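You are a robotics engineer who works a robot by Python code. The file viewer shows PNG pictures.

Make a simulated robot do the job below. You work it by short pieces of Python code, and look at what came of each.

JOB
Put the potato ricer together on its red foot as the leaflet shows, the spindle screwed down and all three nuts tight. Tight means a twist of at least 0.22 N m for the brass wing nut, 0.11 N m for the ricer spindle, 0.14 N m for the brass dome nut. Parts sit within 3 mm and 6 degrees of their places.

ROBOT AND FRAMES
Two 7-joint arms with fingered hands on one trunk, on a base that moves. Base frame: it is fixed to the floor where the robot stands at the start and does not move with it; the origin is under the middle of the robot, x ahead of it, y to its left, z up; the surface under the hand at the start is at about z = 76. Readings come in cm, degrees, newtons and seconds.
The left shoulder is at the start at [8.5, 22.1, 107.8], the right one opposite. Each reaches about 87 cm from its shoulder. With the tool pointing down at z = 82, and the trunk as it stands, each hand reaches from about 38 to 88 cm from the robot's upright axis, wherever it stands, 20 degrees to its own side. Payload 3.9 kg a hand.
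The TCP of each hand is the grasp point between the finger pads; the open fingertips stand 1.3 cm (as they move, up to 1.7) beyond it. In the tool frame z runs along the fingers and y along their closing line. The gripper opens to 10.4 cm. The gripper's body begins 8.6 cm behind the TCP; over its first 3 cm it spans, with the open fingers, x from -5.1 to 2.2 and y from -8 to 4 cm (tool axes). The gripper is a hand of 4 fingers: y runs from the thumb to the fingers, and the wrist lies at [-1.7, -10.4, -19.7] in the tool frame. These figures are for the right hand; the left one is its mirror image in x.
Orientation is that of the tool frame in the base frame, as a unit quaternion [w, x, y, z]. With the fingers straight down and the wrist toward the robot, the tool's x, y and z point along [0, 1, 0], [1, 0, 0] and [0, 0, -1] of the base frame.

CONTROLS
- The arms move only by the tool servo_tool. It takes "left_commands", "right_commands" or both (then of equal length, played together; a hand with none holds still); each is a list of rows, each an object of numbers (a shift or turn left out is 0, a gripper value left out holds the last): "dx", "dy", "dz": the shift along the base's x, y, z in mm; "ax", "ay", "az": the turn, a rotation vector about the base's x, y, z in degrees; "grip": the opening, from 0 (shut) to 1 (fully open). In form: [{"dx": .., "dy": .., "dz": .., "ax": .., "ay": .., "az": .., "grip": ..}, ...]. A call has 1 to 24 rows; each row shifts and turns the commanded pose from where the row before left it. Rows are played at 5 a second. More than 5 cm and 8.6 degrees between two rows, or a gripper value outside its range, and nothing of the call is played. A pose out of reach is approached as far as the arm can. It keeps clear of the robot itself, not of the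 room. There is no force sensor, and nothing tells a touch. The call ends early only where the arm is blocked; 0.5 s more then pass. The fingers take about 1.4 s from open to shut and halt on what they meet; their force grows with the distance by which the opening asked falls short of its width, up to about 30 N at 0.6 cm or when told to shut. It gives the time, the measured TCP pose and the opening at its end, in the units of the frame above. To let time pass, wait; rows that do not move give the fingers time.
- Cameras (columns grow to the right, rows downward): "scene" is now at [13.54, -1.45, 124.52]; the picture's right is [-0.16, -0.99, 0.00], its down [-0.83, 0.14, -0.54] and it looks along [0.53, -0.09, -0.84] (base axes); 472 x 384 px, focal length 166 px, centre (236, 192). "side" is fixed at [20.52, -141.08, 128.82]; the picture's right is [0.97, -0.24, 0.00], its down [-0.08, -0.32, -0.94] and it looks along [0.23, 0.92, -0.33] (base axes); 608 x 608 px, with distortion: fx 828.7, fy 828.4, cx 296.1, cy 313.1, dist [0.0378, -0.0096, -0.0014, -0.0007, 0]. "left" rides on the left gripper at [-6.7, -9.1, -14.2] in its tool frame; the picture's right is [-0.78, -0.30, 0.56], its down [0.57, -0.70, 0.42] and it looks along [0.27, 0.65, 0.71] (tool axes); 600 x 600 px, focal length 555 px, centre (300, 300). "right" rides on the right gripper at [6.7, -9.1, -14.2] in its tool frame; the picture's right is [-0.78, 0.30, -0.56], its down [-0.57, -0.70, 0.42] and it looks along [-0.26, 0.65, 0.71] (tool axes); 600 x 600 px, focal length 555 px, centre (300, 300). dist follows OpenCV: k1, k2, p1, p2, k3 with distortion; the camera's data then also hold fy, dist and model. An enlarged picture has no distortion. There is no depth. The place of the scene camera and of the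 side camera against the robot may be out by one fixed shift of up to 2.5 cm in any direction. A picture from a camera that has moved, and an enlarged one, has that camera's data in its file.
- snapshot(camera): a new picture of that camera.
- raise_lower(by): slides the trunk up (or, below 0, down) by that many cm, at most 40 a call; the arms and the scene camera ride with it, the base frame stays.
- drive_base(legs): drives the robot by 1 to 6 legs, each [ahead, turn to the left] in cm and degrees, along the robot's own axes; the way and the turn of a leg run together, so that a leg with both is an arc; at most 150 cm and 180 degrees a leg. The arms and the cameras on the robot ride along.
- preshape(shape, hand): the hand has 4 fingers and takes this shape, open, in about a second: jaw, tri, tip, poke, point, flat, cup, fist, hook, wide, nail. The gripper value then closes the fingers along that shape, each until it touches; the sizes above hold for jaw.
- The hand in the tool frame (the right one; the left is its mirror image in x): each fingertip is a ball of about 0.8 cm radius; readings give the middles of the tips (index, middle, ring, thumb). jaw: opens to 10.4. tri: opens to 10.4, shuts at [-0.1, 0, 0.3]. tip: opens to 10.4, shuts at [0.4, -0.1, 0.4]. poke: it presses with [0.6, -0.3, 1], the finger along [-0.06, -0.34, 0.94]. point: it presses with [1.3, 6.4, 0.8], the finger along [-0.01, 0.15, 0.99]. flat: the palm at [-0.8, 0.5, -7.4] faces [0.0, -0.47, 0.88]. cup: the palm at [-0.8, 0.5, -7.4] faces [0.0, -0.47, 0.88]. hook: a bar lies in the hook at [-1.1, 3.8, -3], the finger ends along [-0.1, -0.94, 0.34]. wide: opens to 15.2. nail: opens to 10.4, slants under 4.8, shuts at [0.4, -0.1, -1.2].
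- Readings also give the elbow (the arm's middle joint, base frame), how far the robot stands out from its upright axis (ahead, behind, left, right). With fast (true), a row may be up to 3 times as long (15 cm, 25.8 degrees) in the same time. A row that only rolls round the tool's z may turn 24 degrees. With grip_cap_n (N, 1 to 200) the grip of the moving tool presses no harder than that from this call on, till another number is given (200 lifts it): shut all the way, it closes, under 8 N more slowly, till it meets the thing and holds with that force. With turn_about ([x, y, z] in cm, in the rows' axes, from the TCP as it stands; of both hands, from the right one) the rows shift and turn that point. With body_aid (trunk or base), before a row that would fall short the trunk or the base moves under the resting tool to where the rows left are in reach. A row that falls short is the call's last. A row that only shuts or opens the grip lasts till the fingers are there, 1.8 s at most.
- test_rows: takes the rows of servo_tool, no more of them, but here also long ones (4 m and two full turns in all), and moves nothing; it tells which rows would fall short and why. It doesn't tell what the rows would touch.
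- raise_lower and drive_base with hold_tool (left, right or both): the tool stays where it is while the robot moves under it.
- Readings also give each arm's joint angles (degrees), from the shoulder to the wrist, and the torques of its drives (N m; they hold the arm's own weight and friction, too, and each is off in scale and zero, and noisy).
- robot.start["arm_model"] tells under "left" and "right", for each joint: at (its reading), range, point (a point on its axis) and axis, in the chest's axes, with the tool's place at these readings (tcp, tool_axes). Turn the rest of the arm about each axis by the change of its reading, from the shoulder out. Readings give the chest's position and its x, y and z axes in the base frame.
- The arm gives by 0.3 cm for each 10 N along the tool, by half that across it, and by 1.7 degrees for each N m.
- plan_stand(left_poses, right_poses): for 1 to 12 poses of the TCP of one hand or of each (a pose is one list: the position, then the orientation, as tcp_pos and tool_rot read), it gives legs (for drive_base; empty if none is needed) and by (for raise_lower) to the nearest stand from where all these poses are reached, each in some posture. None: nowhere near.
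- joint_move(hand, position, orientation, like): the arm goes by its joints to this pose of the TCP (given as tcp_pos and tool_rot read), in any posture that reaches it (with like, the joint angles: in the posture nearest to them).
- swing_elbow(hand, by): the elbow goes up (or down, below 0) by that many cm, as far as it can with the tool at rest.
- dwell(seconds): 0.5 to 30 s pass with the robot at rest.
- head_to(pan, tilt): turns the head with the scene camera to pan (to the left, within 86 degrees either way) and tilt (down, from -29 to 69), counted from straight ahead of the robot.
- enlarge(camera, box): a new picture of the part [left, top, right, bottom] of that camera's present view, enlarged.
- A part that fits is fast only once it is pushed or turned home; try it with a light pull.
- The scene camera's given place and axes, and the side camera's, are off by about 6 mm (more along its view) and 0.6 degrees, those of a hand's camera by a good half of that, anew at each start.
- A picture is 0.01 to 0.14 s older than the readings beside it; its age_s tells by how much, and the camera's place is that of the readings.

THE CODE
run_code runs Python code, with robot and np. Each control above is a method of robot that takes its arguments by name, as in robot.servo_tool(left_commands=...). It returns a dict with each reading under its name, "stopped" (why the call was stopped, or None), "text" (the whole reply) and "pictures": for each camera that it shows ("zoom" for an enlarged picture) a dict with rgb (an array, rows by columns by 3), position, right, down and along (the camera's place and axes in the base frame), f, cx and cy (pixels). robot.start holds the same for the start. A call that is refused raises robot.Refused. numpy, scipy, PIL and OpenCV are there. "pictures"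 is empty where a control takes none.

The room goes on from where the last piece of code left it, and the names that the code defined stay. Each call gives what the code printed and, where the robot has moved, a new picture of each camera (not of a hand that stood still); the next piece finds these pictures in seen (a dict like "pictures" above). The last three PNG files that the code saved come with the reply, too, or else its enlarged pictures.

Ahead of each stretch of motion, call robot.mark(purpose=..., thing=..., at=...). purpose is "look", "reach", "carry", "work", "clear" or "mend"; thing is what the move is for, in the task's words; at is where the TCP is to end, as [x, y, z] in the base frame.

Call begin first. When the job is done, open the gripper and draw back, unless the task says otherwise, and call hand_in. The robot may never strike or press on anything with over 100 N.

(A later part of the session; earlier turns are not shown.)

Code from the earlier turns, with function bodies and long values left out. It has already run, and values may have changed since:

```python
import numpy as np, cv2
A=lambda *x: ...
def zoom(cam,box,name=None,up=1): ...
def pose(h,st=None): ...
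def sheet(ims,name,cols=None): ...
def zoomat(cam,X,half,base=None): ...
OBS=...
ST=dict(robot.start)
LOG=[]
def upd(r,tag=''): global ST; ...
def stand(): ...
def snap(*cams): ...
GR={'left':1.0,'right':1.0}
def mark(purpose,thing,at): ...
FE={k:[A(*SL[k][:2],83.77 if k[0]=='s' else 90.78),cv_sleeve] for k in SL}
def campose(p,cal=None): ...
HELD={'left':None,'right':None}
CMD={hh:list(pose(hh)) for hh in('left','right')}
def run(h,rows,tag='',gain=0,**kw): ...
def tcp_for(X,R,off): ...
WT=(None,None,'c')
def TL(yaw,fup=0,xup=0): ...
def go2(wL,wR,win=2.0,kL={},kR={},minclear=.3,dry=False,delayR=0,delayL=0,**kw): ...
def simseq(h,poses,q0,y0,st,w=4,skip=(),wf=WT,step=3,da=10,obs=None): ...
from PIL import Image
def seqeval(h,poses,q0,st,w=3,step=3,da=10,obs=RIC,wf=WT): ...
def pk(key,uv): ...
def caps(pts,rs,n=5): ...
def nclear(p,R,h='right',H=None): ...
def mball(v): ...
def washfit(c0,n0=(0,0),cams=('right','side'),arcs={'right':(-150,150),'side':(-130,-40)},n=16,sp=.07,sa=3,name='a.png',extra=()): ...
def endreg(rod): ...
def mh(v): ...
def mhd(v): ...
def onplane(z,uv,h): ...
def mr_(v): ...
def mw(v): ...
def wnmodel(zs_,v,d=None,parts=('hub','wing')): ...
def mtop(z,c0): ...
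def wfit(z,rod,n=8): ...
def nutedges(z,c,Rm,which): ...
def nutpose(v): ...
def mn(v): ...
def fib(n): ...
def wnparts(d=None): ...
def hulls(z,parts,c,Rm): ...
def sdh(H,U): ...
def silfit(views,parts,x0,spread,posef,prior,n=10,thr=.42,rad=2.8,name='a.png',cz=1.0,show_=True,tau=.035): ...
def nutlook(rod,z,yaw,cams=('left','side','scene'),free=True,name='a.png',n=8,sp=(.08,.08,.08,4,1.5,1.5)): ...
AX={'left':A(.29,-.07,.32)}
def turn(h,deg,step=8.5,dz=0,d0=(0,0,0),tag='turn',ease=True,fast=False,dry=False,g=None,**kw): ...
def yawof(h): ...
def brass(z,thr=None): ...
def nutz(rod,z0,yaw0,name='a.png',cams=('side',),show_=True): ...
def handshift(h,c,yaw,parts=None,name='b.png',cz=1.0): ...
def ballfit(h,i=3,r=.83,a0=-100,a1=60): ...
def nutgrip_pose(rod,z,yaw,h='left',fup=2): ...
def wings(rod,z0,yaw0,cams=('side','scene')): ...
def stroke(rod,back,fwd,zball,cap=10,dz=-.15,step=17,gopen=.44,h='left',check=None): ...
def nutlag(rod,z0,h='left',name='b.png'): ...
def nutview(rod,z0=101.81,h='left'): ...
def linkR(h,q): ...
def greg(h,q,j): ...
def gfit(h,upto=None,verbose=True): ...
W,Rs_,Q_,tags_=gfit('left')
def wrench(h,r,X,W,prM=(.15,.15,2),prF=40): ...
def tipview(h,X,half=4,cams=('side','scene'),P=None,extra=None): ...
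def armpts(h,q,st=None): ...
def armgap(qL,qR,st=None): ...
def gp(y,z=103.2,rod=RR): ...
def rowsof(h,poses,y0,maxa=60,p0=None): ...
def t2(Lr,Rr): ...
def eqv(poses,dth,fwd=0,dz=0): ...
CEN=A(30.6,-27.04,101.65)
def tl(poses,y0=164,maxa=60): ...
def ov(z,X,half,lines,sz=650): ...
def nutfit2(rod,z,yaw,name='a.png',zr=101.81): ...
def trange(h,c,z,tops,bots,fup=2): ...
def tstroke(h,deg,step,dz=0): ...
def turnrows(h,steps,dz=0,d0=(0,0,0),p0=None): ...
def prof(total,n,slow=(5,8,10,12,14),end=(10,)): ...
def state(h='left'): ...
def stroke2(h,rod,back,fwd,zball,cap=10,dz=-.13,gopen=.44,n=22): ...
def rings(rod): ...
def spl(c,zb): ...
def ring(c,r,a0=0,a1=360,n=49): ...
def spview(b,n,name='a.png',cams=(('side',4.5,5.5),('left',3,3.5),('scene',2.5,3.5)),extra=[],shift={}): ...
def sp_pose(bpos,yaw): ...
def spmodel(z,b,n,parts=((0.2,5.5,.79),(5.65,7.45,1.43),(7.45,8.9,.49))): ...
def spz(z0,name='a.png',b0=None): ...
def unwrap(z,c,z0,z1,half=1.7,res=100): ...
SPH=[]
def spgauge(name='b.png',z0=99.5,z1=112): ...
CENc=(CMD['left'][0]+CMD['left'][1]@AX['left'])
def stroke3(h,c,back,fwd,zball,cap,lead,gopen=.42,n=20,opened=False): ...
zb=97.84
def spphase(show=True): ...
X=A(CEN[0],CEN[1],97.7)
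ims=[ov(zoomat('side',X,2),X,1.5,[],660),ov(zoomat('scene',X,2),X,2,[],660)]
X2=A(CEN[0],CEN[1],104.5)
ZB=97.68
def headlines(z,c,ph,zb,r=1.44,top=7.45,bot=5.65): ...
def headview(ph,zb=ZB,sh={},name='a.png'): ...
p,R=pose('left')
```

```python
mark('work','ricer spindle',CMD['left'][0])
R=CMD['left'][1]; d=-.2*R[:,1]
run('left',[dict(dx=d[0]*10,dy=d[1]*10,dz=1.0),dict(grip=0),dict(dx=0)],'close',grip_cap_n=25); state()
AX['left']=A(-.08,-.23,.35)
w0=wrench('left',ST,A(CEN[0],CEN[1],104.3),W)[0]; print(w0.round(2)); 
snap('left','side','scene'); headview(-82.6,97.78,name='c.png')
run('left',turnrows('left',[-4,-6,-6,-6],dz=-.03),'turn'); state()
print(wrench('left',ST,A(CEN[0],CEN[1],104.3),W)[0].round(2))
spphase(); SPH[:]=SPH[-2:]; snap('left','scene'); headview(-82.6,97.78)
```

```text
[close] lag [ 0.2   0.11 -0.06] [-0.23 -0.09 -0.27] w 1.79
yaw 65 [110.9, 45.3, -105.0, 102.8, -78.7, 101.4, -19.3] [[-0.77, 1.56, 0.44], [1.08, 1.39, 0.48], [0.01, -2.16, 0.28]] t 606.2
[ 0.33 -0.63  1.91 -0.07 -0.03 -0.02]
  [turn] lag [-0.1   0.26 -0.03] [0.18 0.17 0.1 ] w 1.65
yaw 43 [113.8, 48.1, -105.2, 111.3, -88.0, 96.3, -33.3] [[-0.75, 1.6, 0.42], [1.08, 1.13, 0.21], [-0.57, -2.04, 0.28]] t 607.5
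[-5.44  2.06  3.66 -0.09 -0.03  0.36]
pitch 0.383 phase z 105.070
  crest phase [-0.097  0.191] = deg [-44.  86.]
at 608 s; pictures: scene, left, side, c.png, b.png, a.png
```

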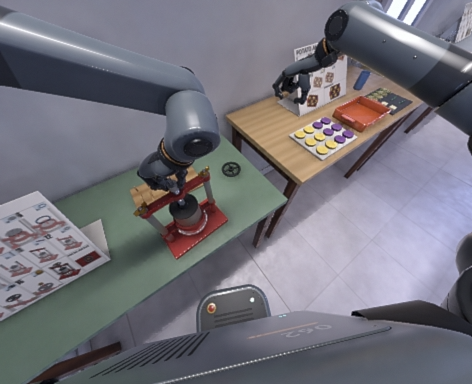

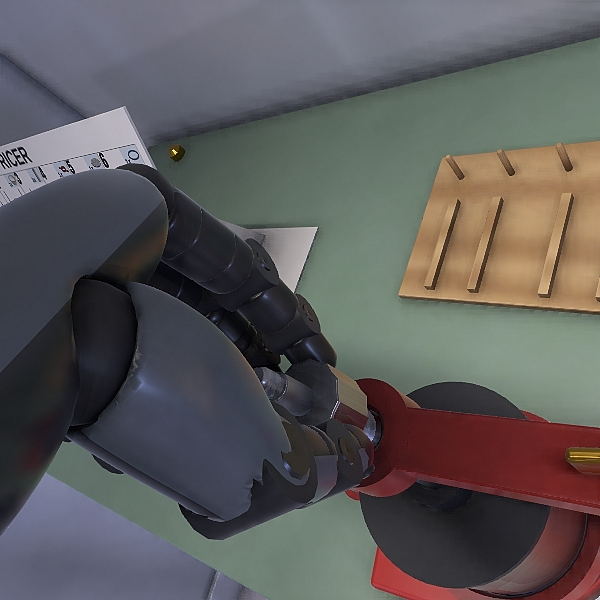

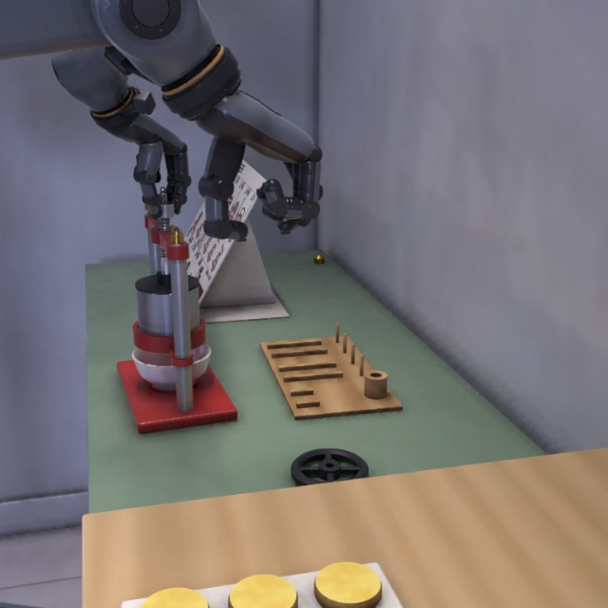

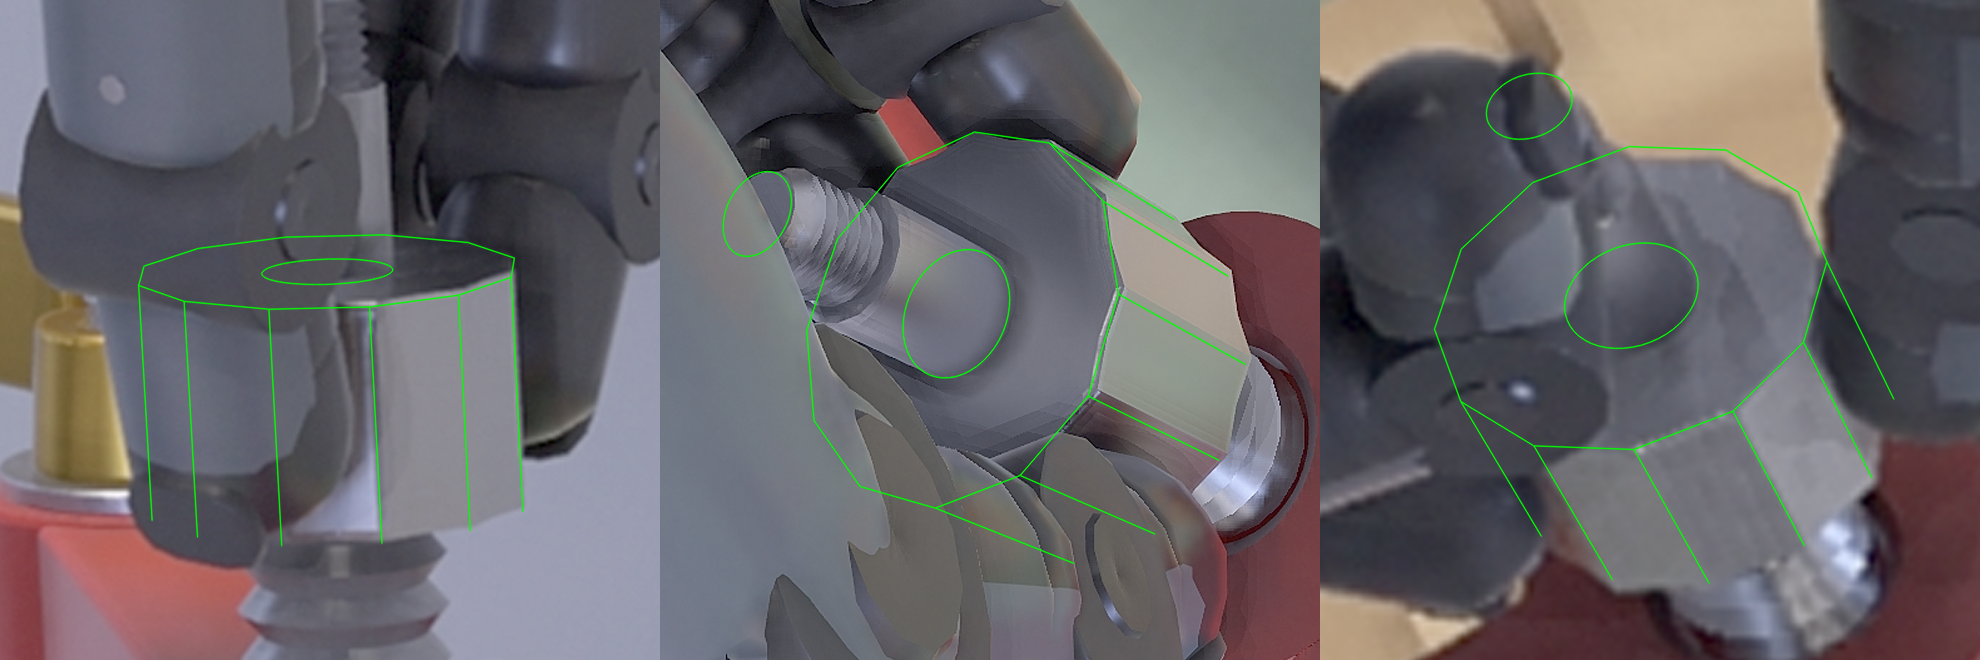

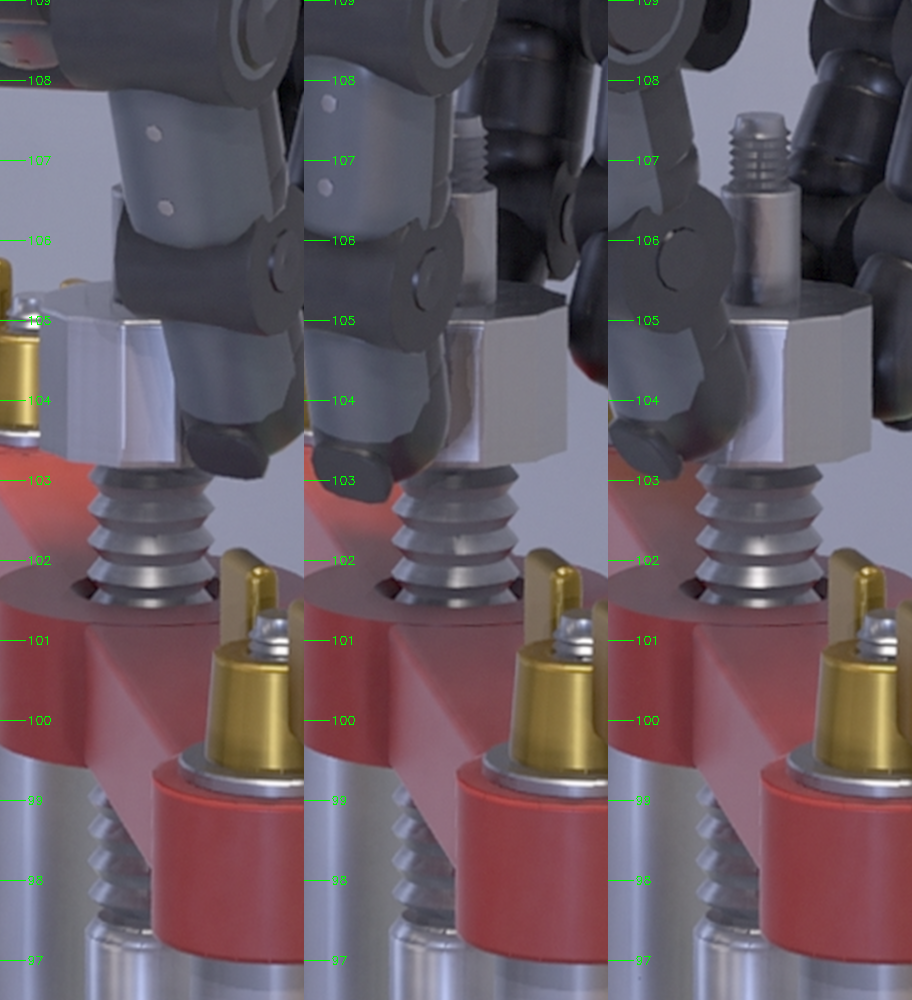

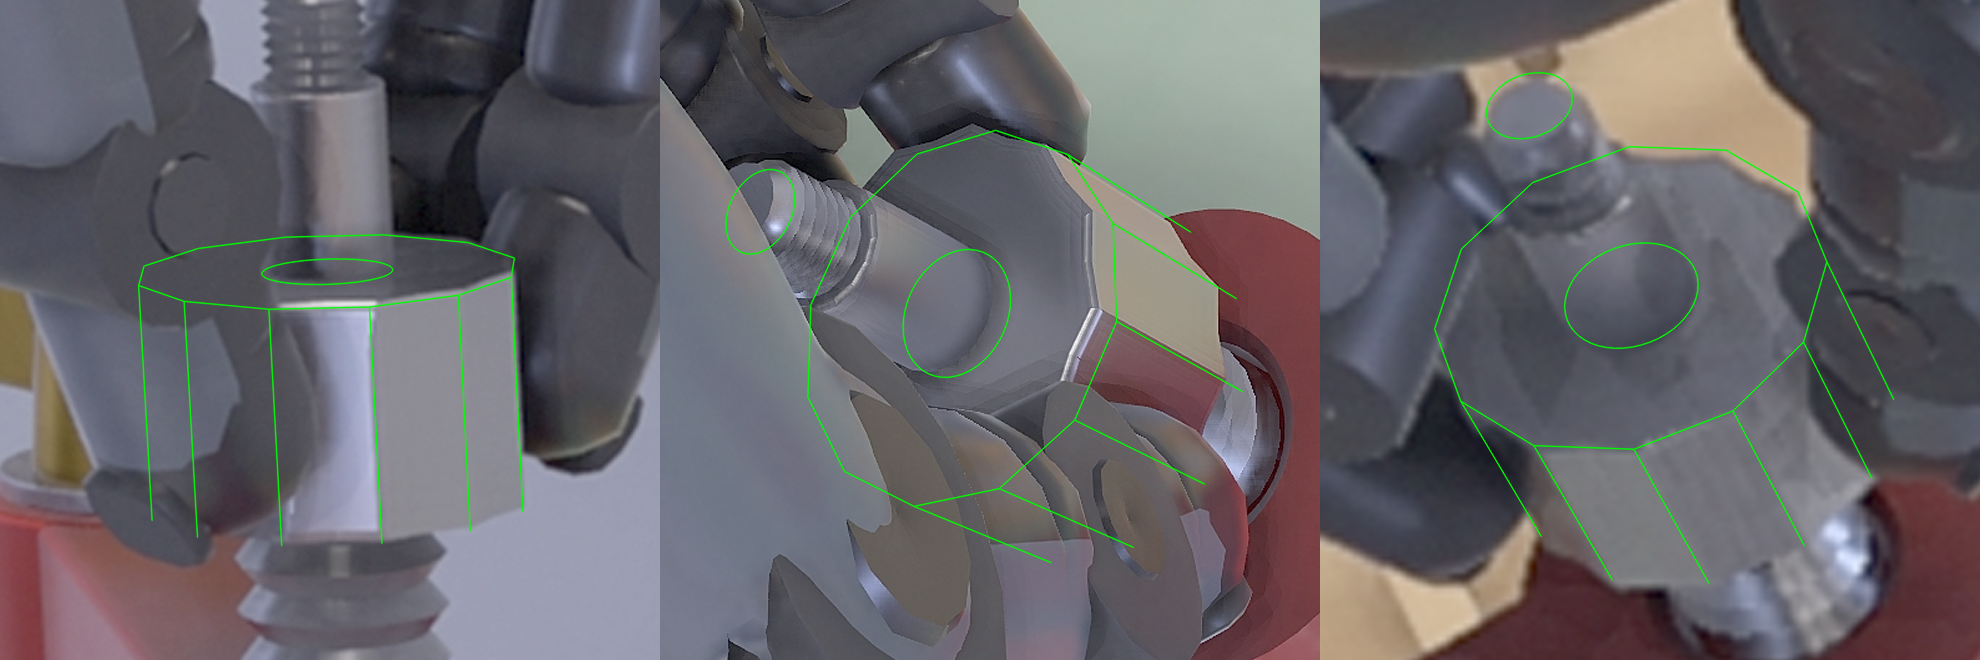

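```python
snap('scene','right','side')
z=zoom('scene',[20,245,115,322]); Image.fromarray(z['rgb']).resize((1400,int(1400*z['rgb'].shape[0]/z['rgb'].shape[1])),Image.LANCZOS).save('a.png')
WH=A(46.83,-55.97,77.49)
def whlines(c,ph=None):
    L=[ring(c,1.4),ring(c,.54),ring(c-A(0,0,.5),4.81)]
    if ph is not None: L+=[np.array([c+A(np.cos(a),np.sin(a),0)*r-A(0,0,.45) for r in(1.4,4)]) for a in np.radians(ph+90*np.arange(4))]
    return L
sheet([ov(zoomat(k,WH,5.8),WH,5.8,whlines(WH,0),660) for k in('side','scene','right')],'b.png')
print({k:(type(v)) for k,v in FE.items()} if isinstance(FE,dict) else FE)
```

```text
{'s1': <class 'list'>, 's2': <class 'list'>, 'l1': <class 'list'>, 'l2': <class 'list'>, 'seal': <class 'list'>, 'sieve': <class 'list'>, 'w2': <class 'list'>, 'w1': <class 'list'>, 'lid': <class 'list'>, 'wheel': <class 'list'>, 'pl': <class 'list'>, 'bowl': <class 'list'>, 'rodL': <class 'list'>, 'rodR': <class 'list'>, 'ring': <class 'list'>, 'b0': <class 'list'>, 'b2': <class 'list'>, 'ear': <class 'list'>, 'cup': <class 'list'>, 'bowlL': <class 'list'>, 'sieveL': <class 'list'>, 'h1': <class 'list'>, 'hb': <class 'list'>, 'earB': <class 'list'>}
at 608 s; pictures: a.png, b.png
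```

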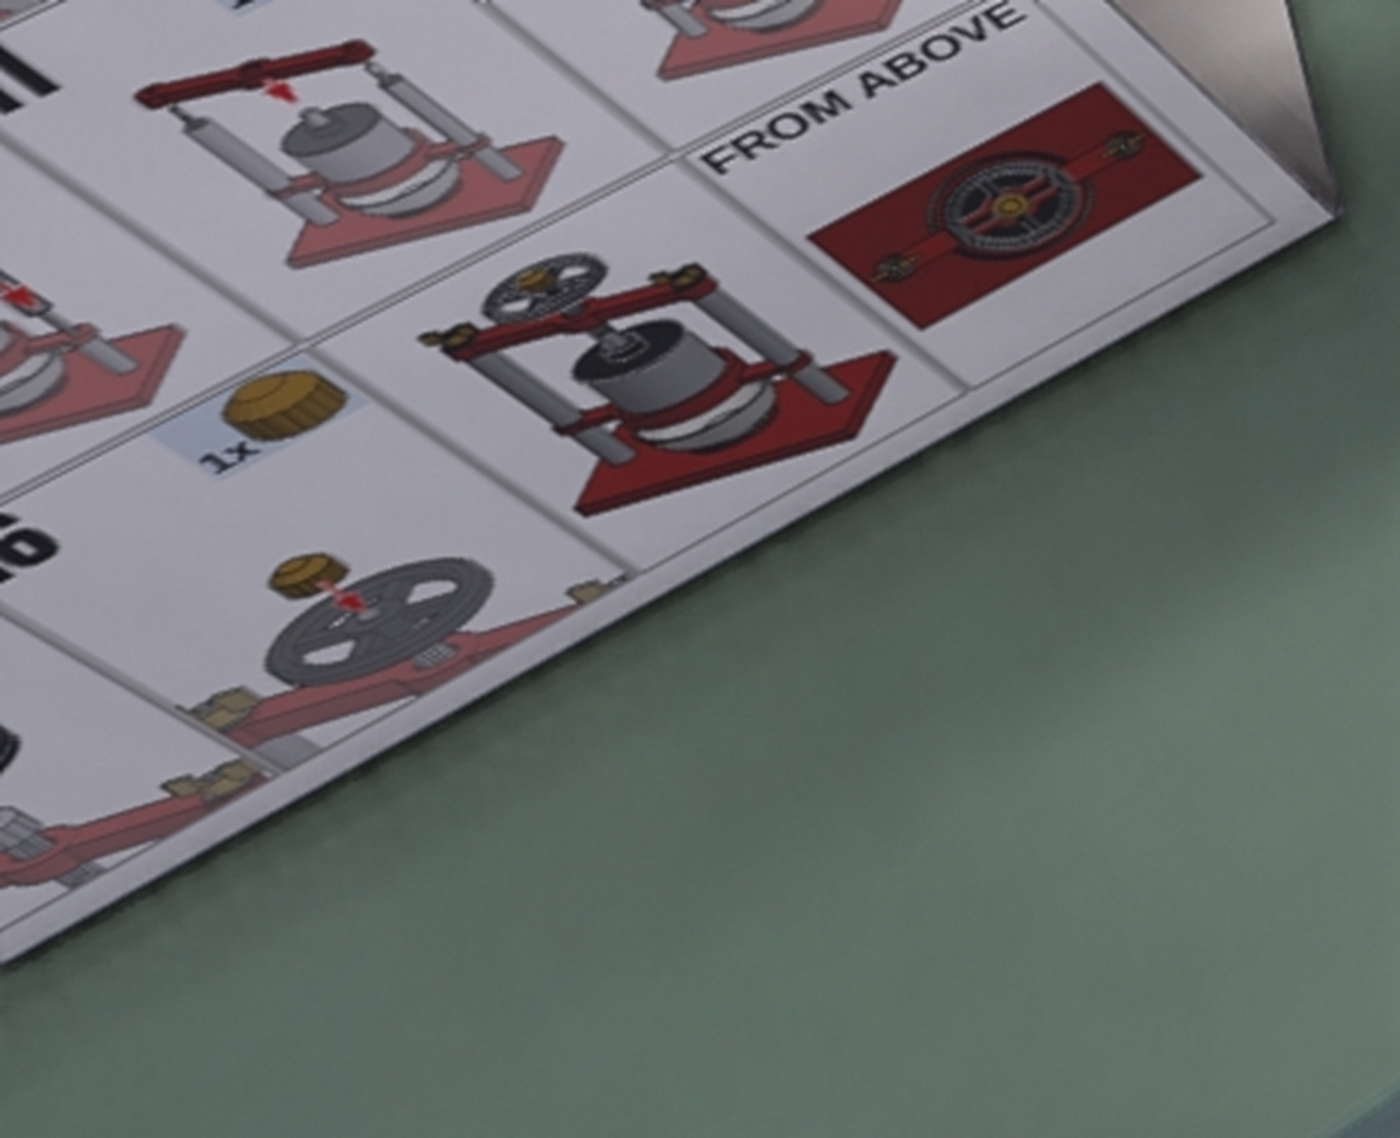

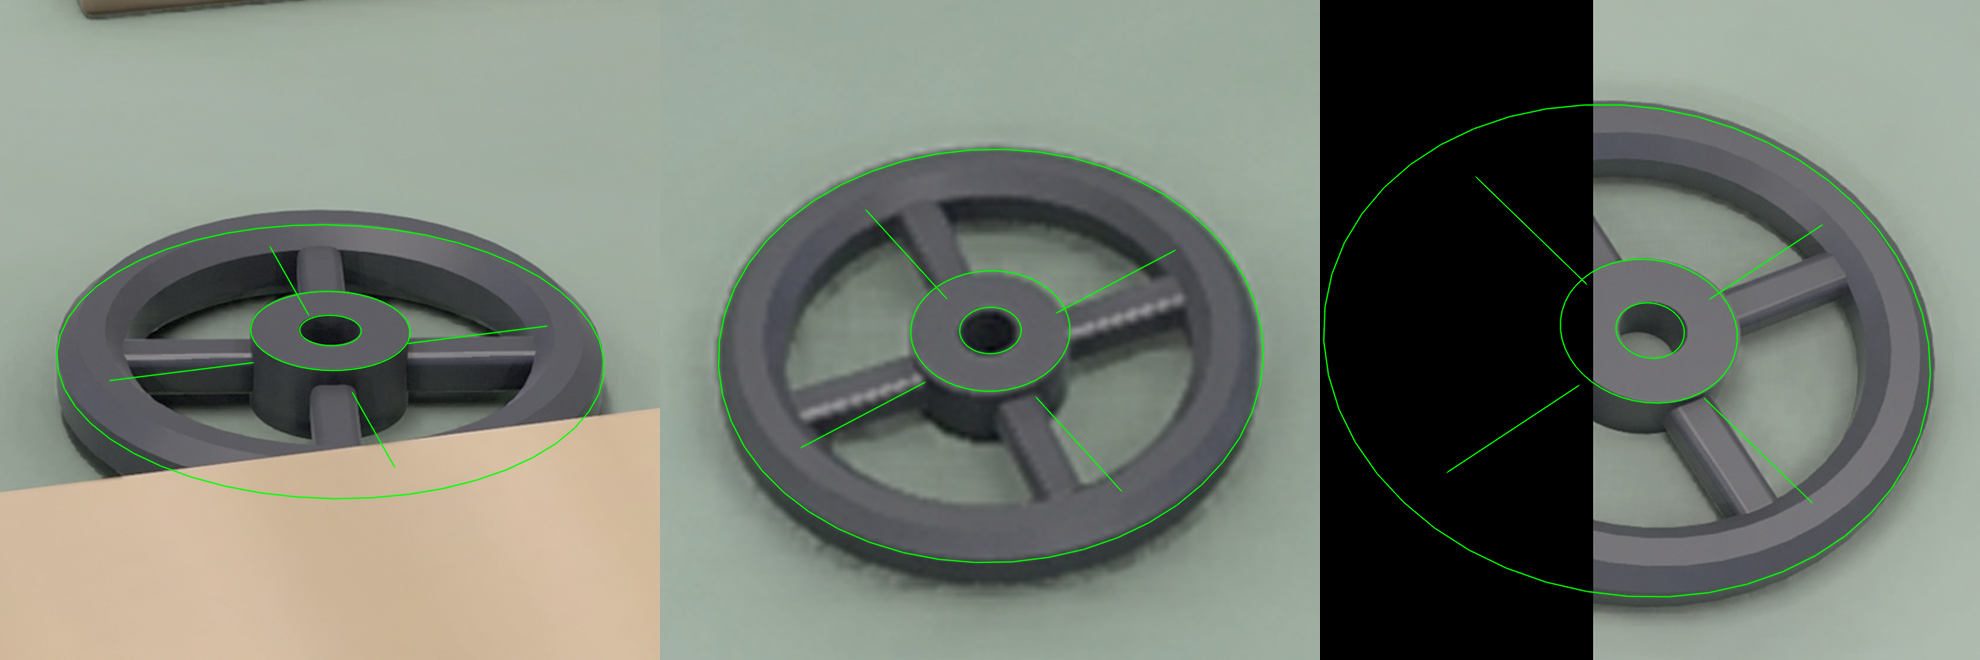

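```python
seenS={}
for t,r in LOG:
    for h in('left','right'):
        if h+'_shape' in r and h+'_fingertips' in r:
            q=r[h+'_tool_rot']; from scipy.spatial.transform import Rotation as Rot_
            R=Rot_.from_quat([q[1],q[2],q[3],q[0]]).as_matrix(); T=(np.array(r[h+'_fingertips'])-A(*r[h+'_tcp_pos']))@R
            seenS.setdefault((h,r[h+'_shape']),[]).append((r[h+'_width'],t,T.round(1).tolist()))
for k,v in seenS.items():
    print(k,len(v))
    if k[1] in('tip','nail'):
        done=set()
        for w_,t,T in v:
            if round(w_) not in done: done.add(round(w_)); print('   ',w_,t,T)
print(ST['right_joint angles'],yawof('right'),CMD['right'][0],pose('right')[0])
```

```text
('left', 'jaw') 2
('right', 'jaw') 107
('left', 'wide') 32
('left', 'tri') 235
('right', 'tri') 36
('right', 'nail') 126
    9.21 nail [[62.6, 24.0, 98.9], [62.8, 17.6, 103.5], [64.3, 16.7, 104.5], [59.8, 12.6, 99.0]]
    3.53 both [[79.0, 27.9, 67.5], [81.3, 24.9, 70.3], [83.2, 24.3, 70.7], [79.1, 22.9, 67.5]]
    1.64 close [[66.9, 25.7, 71.5], [68.9, 23.8, 75.2], [70.8, 22.9, 75.8], [67.1, 22.3, 71.6]]
    1.46 washer start [[29.1, 45.1, 101.6], [31.7, 44.0, 105.9], [33.7, 44.3, 106.4], [30.6, 42.1, 101.7]]
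    3.41 open [[34.4, 25.0, 100.1], [37.5, 22.9, 103.1], [39.5, 22.9, 103.7], [36.7, 20.4, 99.8]]
[64.1, 71.2, -50.8, 86.9, 95.8, -62.0, -11.3] 13.235200148222699 [ 35.83 -72.55 110.11] [ 35.83 -72.45 110.24]
at 608 s; pictures: none, as the robot has not moved
```

```python
done=set()
for t,r in LOG:
    h='right'
    if h+'_shape' in r and r[h+'_shape'] in('nail','tip','tri'):
        k=(r[h+'_shape'],round(r[h+'_width']))
        if k not in done: done.add(k); print(k,r[h+'_width'],t,r[h+'_fingertips'])
OBS['spindle']=('c',CEN[0],CEN[1],101.6,105.25,1.45); OBS['stud']=('c',CEN[0],CEN[1],105.2,107.55,.5)
q0=A(*ST['right_joint angles']); st=stand()
print('pick 31 -> place 50'); q=simseq('right',[((44,-60,95),25,2),((46.8,-56,82),31,2),((46.8,-56,77.45),31,2),((46.8,-56,90),33,2),((40,-42,111),42,2),((30.6,-27,110),50,2),((30.6,-27,106.7),50,2)],q0,13,st,w=3.2,skip=('wheel','stud','spindle'))
print('pick -59 -> place -40'); q=simseq('right',[((44,-60,95),-25,2),((46.8,-56,82),-59,2),((46.8,-56,77.45),-59,2),((46.8,-56,90),-57,2),((40,-42,111),-50,2),((30.6,-27,110),-40,2),((30.6,-27,106.7),-40,2)],q0,13,st,w=3.2,skip=('wheel','stud','spindle'))
```

```text
('tri', 9) 9.3  [[1.33, 5.94, 0.3], [-1.08, 5.87, 0.39], [-2.94, -0.62, -4.9], [0.04, -5.87, 0.1]]
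('tri', 5) 4.63  [[1.03, 3.11, 0.34], [-1.09, 3.15, 0.28], [-2.95, -0.76, -5.36], [-0.08, -3.1, 0.3]]
('tri', 2) 2.24 close [[0.8, 1.9, 0.4], [-1.09, 1.72, 0.31], [-3.05, -0.78, -6.0], [0.04, -2.04, 0.26]]
('tri', 4) 4.16 open [[0.87, 2.83, 0.36], [-1.16, 2.81, 0.43], [-3.01, -0.68, -5.52], [0.0, -2.95, 0.3]]
('tri', 3) 3.32 down l2 [[0.92, 2.55, 0.38], [-1.11, 2.49, 0.42], [-2.99, -0.71, -5.45], [0.07, -2.59, 0.29]]
('tri', 1) 0.97 close [[0.8, 1.47, 0.41], [-1.13, 0.2, 0.2], [-2.99, -0.76, -5.86], [-0.04, -1.48, 0.18]]
('nail', 9) 9.21 nail [[1.21, 5.67, 0.2], [-1.17, -0.29, -4.4], [-2.92, -0.7, -5.4], [-0.03, -6.01, 0.13]]
('nail', 4) 3.53 both [[0.93, 2.36, -1.19], [-1.08, -0.42, -4.53], [-2.92, -0.7, -5.4], [-0.09, -2.56, -1.3]]
('nail', 2) 1.64 close [[0.81, 1.38, -1.21], [-1.14, -0.23, -5.13], [-3.07, -0.71, -5.97], [0.03, -1.94, -1.33]]
('nail', 1) 1.46 washer start [[0.74, 1.43, -1.09], [-1.13, -0.19, -5.58], [-3.0, -0.46, -6.3], [0.05, -1.85, -1.29]]
('nail', 3) 3.41 open [[1.03, 2.43, -1.26], [-1.12, -0.31, -4.63], [-2.98, -0.74, -5.43], [0.02, -2.62, -1.27]]
pick 31 -> place 50
   [ 44 -60  95] 25 [ 60.  49. -60.  79.  86. -48. -16.] err 0.0 clear 12.4 table2 margin 55
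   [ 46.8 -56.   82. ] 31 [ 58.  29. -62.  52.  91. -42. -38.] err 0.0 clear 4.8 table margin 50
   [ 46.8 -56.   77.4] 31 [ 59.  19. -59.  34.  96. -42. -51.] err 0.0 clear 0.3 table margin 32
   [ 46.8 -56.   90. ] 33 [ 62.  37. -61.  65.  91. -48. -30.] err 0.0 clear 3.4 table margin 45
   [ 40 -42 111] 42 [ 73.  52. -57. 104.  90. -61.  -2.] err 0.0 clear 9.6 nutR margin 40
   [ 30.6 -27.  110. ] 50 [ 74.  47. -61. 126.  78. -60.  19.] err 0.0 clear 5.5 nutR margin 18
   [ 30.6 -27.  106.7] 50 [ 71.  47. -65. 126.  73. -57.  19.] err 0.0 clear 3.9 bar margin 18
pick -59 -> place -40
   [ 44 -60  95] -25 [ 59.  49. -68.  91.  39. -59.  64.] err 0.0 clear 11.4 nutR margin 48
   [ 46.8 -56.   82. ] -59 [ 57.  20. -75.  58.  25. -70.  98.] err 0.0 clear 3.4 lR margin 43
   [ 46.8 -56.   77.4] -59 [ 56.  14. -78.  46.  24. -63.  99.] err 0.0 clear 0.3 table margin 37
   [ 46.8 -56.   90. ] -57 [ 60.  27. -70.  72.  28. -79.  94.] err 0.0 clear 2.6 bar margin 36
   [ 40 -42 111] -50 [  70.   29.  -57.  105.   38. -112.   95.] err 0.0 clear 1.8 nutR margin 3
   [ 30.6 -27.  110. ] -40 [  84.   25.  -71.  122.   54. -114.  119.] err 0.0 clear 5.8 nutR margin 0
   [ 30.6 -27.  106.7] -40 [  82.   25.  -76.  122.   51. -112.  121.] err 0.0 clear 3.9 bar margin 3
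at 608 s; pictures: none, as the robot has not moved
```

```python
HELD['left']=None
mark('clear','ricer spindle',A(36,5,114))
run('left',[dict(grip=.42)],'open')
mark('reach','handwheel',A(46.8,-56,77.5))
r=upd(robot.preshape(shape='tip',hand='right'),'tip'); GR['right']=1.0; print(ST['right_fingertips'],ST['right_width'])
AX['right']=A(.45,0,.35); YW=21
Rw=TL(YW,1,0); pw=tcp_for(A(WH[0],WH[1],77.15),Rw,AX['right']); print(pw)
pL=CMD['left'][0].copy(); RLf=CMD['left'][1]
wL=[dict(p=pL+A(0,0,5.5),R=RLf,v=2.2),dict(p=A(32,-18,113),R=RLf,v=3.5),dict(p=A(36,5,114),R=TL(43,2,0),v=3.5)]
wR=[dict(p=A(43,-61,98),R=TL(18,1,0),v=3.5,g=.5),dict(p=pw+A(0,0,9),R=Rw,v=3.5,g=.32),dict(p=pw+A(0,0,2.5),R=Rw,v=2.2)]
go2(wL,wR,kL=dict(w=4.4,wf=WT,skip=('spindle','stud')),kR=dict(w=3.4,wf=WT),minclear=.2)
snap('right','side','scene'); print(ST['right_fingertips'])
ims=tipview('right',WH+A(0,0,1),5.5,cams=('side','right','scene'),P=pose('right'),extra=lambda z:whlines(WH,-14)+[ring(WH-A(0,0,.5),3.6)])
sheet([i.resize((660,660)) for i in ims],'a.png'); headview(-82.6,97.78,name='b.png') if False else None
```

```text
[open] lag [ 0.    0.17 -0.04] [ 0.03  0.12 -0.37] w 4.37
[[1.22, 5.63, 0.28], [-1.12, -0.31, -4.63], [-2.98, -0.74, -5.43], [-0.02, -5.79, 0.2]] 9.1
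[ 46.986 -56.392  77.5  ]
left sim: rows 14 min clear 2.2 bar at row 0.5 end clear 16.0 leaflet min margin 4 max err 0.01 q end [ 123.  135. -106.  140. -113.  104.  -93.] 
right sim: rows 14 min clear 1.4 wheel at row 14.0 end clear 1.4 wheel min margin 52 max err 0.00 q end [ 57.  29. -66.  54.  82. -36. -20.] 
14 every row is in reach
   left lag [0.07 0.21 0.06] [-0.06  0.15 -0.39] w 4.34
   right lag [-0.02  0.21 -0.06] [-0.15  0.23 -0.06] w 3.45
[[0.85, 2.33, 0.42], [-1.1, -0.35, -4.42], [-3.06, -0.74, -5.44], [0.02, -2.54, 0.27]]
at 614 s; pictures: scene, right, left, side, a.png
```

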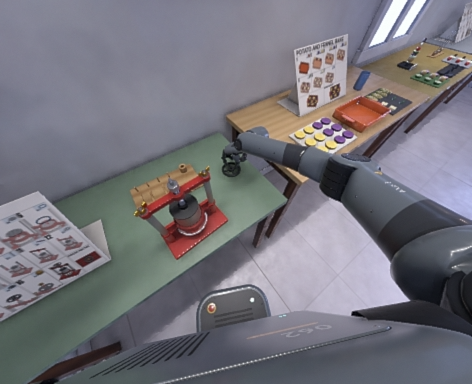

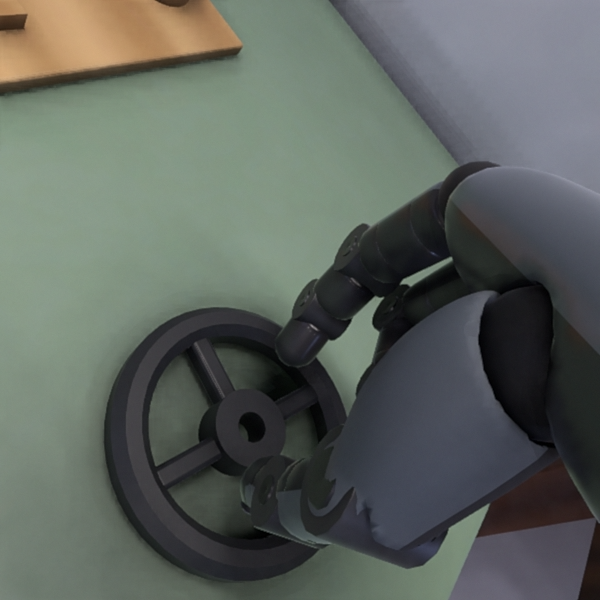

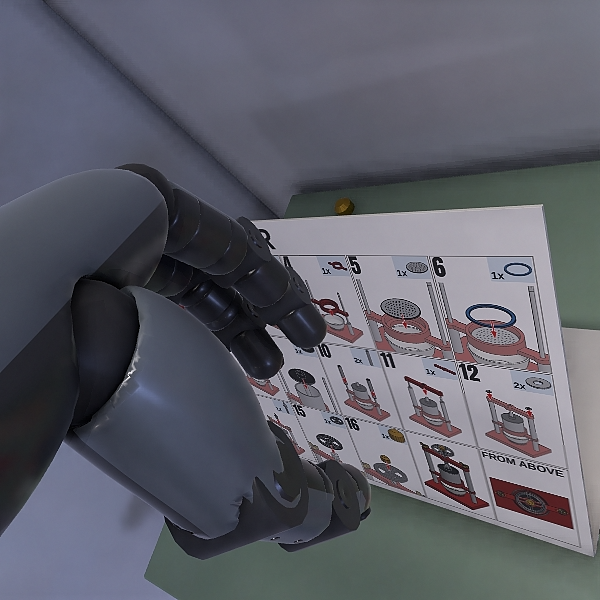

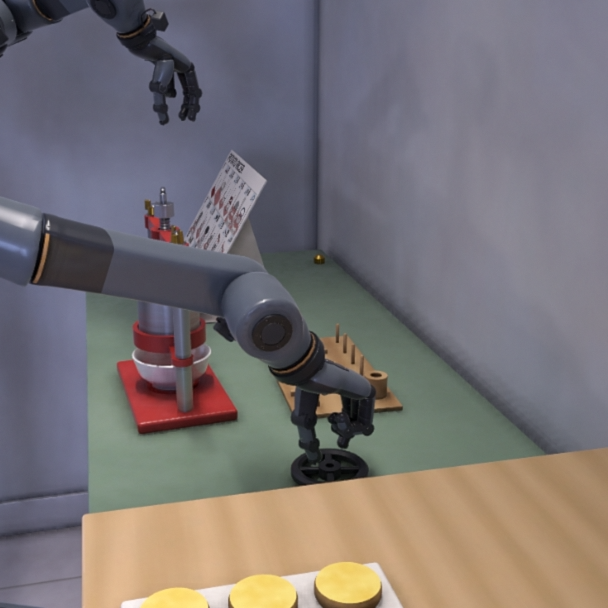

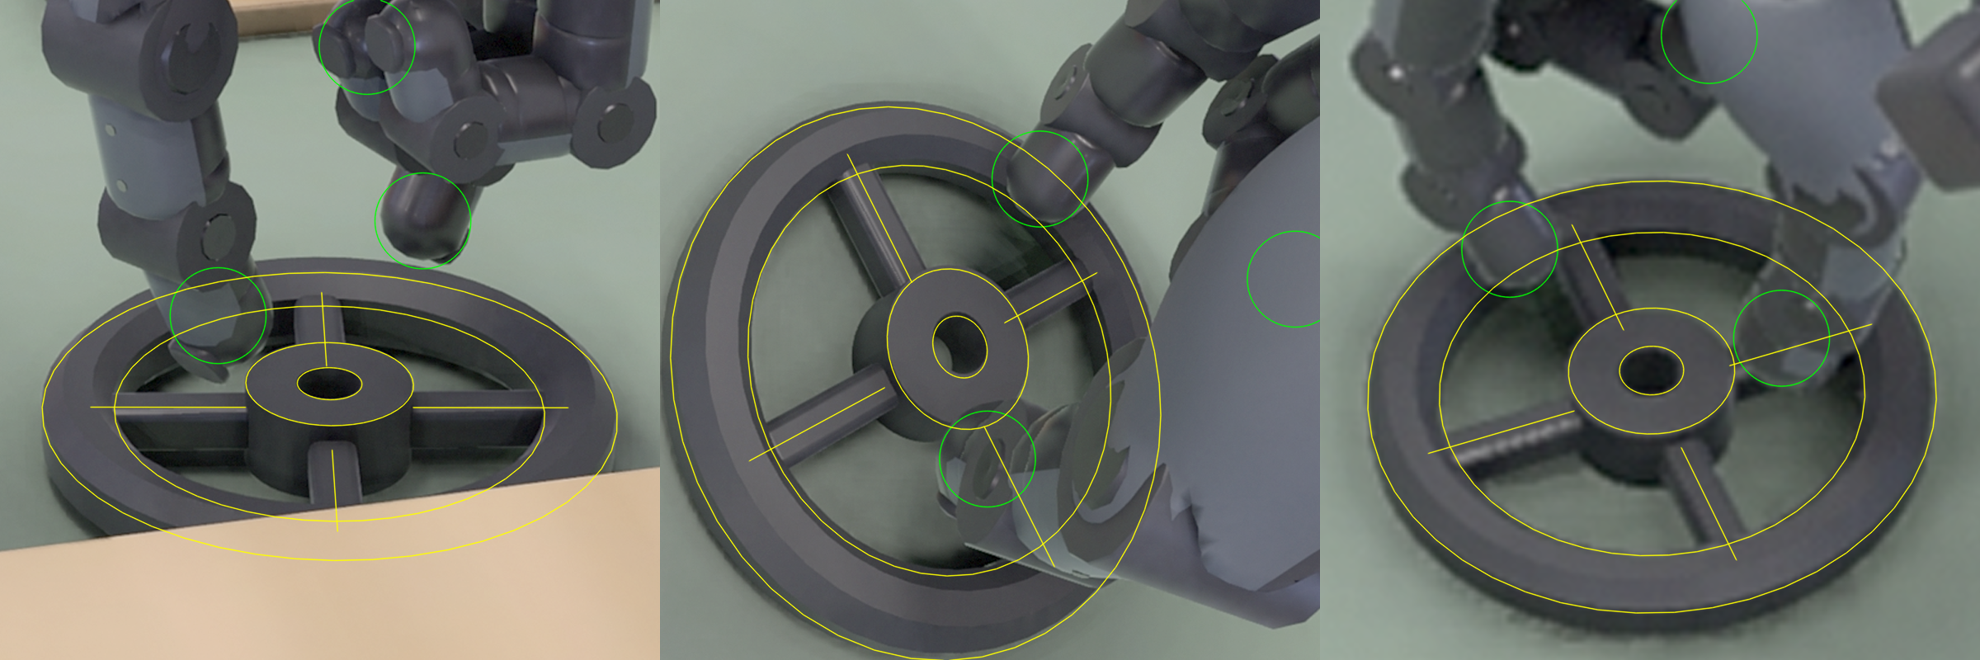

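```python
zl=zoom('left',[340,410,590,560]); Image.fromarray(zl['rgb']).resize((1500,int(1500*zl['rgb'].shape[0]/zl['rgb'].shape[1])),Image.LANCZOS).save('b.png')
AX['right']=A(.43,-.1,.35)
p,R=pose('right'); d=A(WH[0],WH[1],77.17)-(p+R@AX['right']); print(d)
run('right',[dict(dx=d[0]*7,dy=d[1]*7,dz=-9),dict(dx=d[0]*3,dy=d[1]*3,dz=-8),dict(dz=-5),dict(dz=d[2]*10+22)],'down wheel')
snap('right','side','scene'); p,R=pose('right'); print((WH-p)@R, p)
ims=tipview('right',WH,4.2,cams=('side','right','scene'),P=pose('right'),extra=lambda z:whlines(WH,-14)[:2])
sheet([i.resize((660,660)) for i in ims],'a.png')
```

```text
[ 0.103 -0.157 -2.418]
  [down wheel] lag [-0.01  0.07 -0.  ] [-0.12  0.07 -0.06] w 3.45
[ 0.566 -0.053  0.088] [ 47.08 -56.48  77.58]
at 615 s; pictures: scene, right, side, b.png, a.png
```

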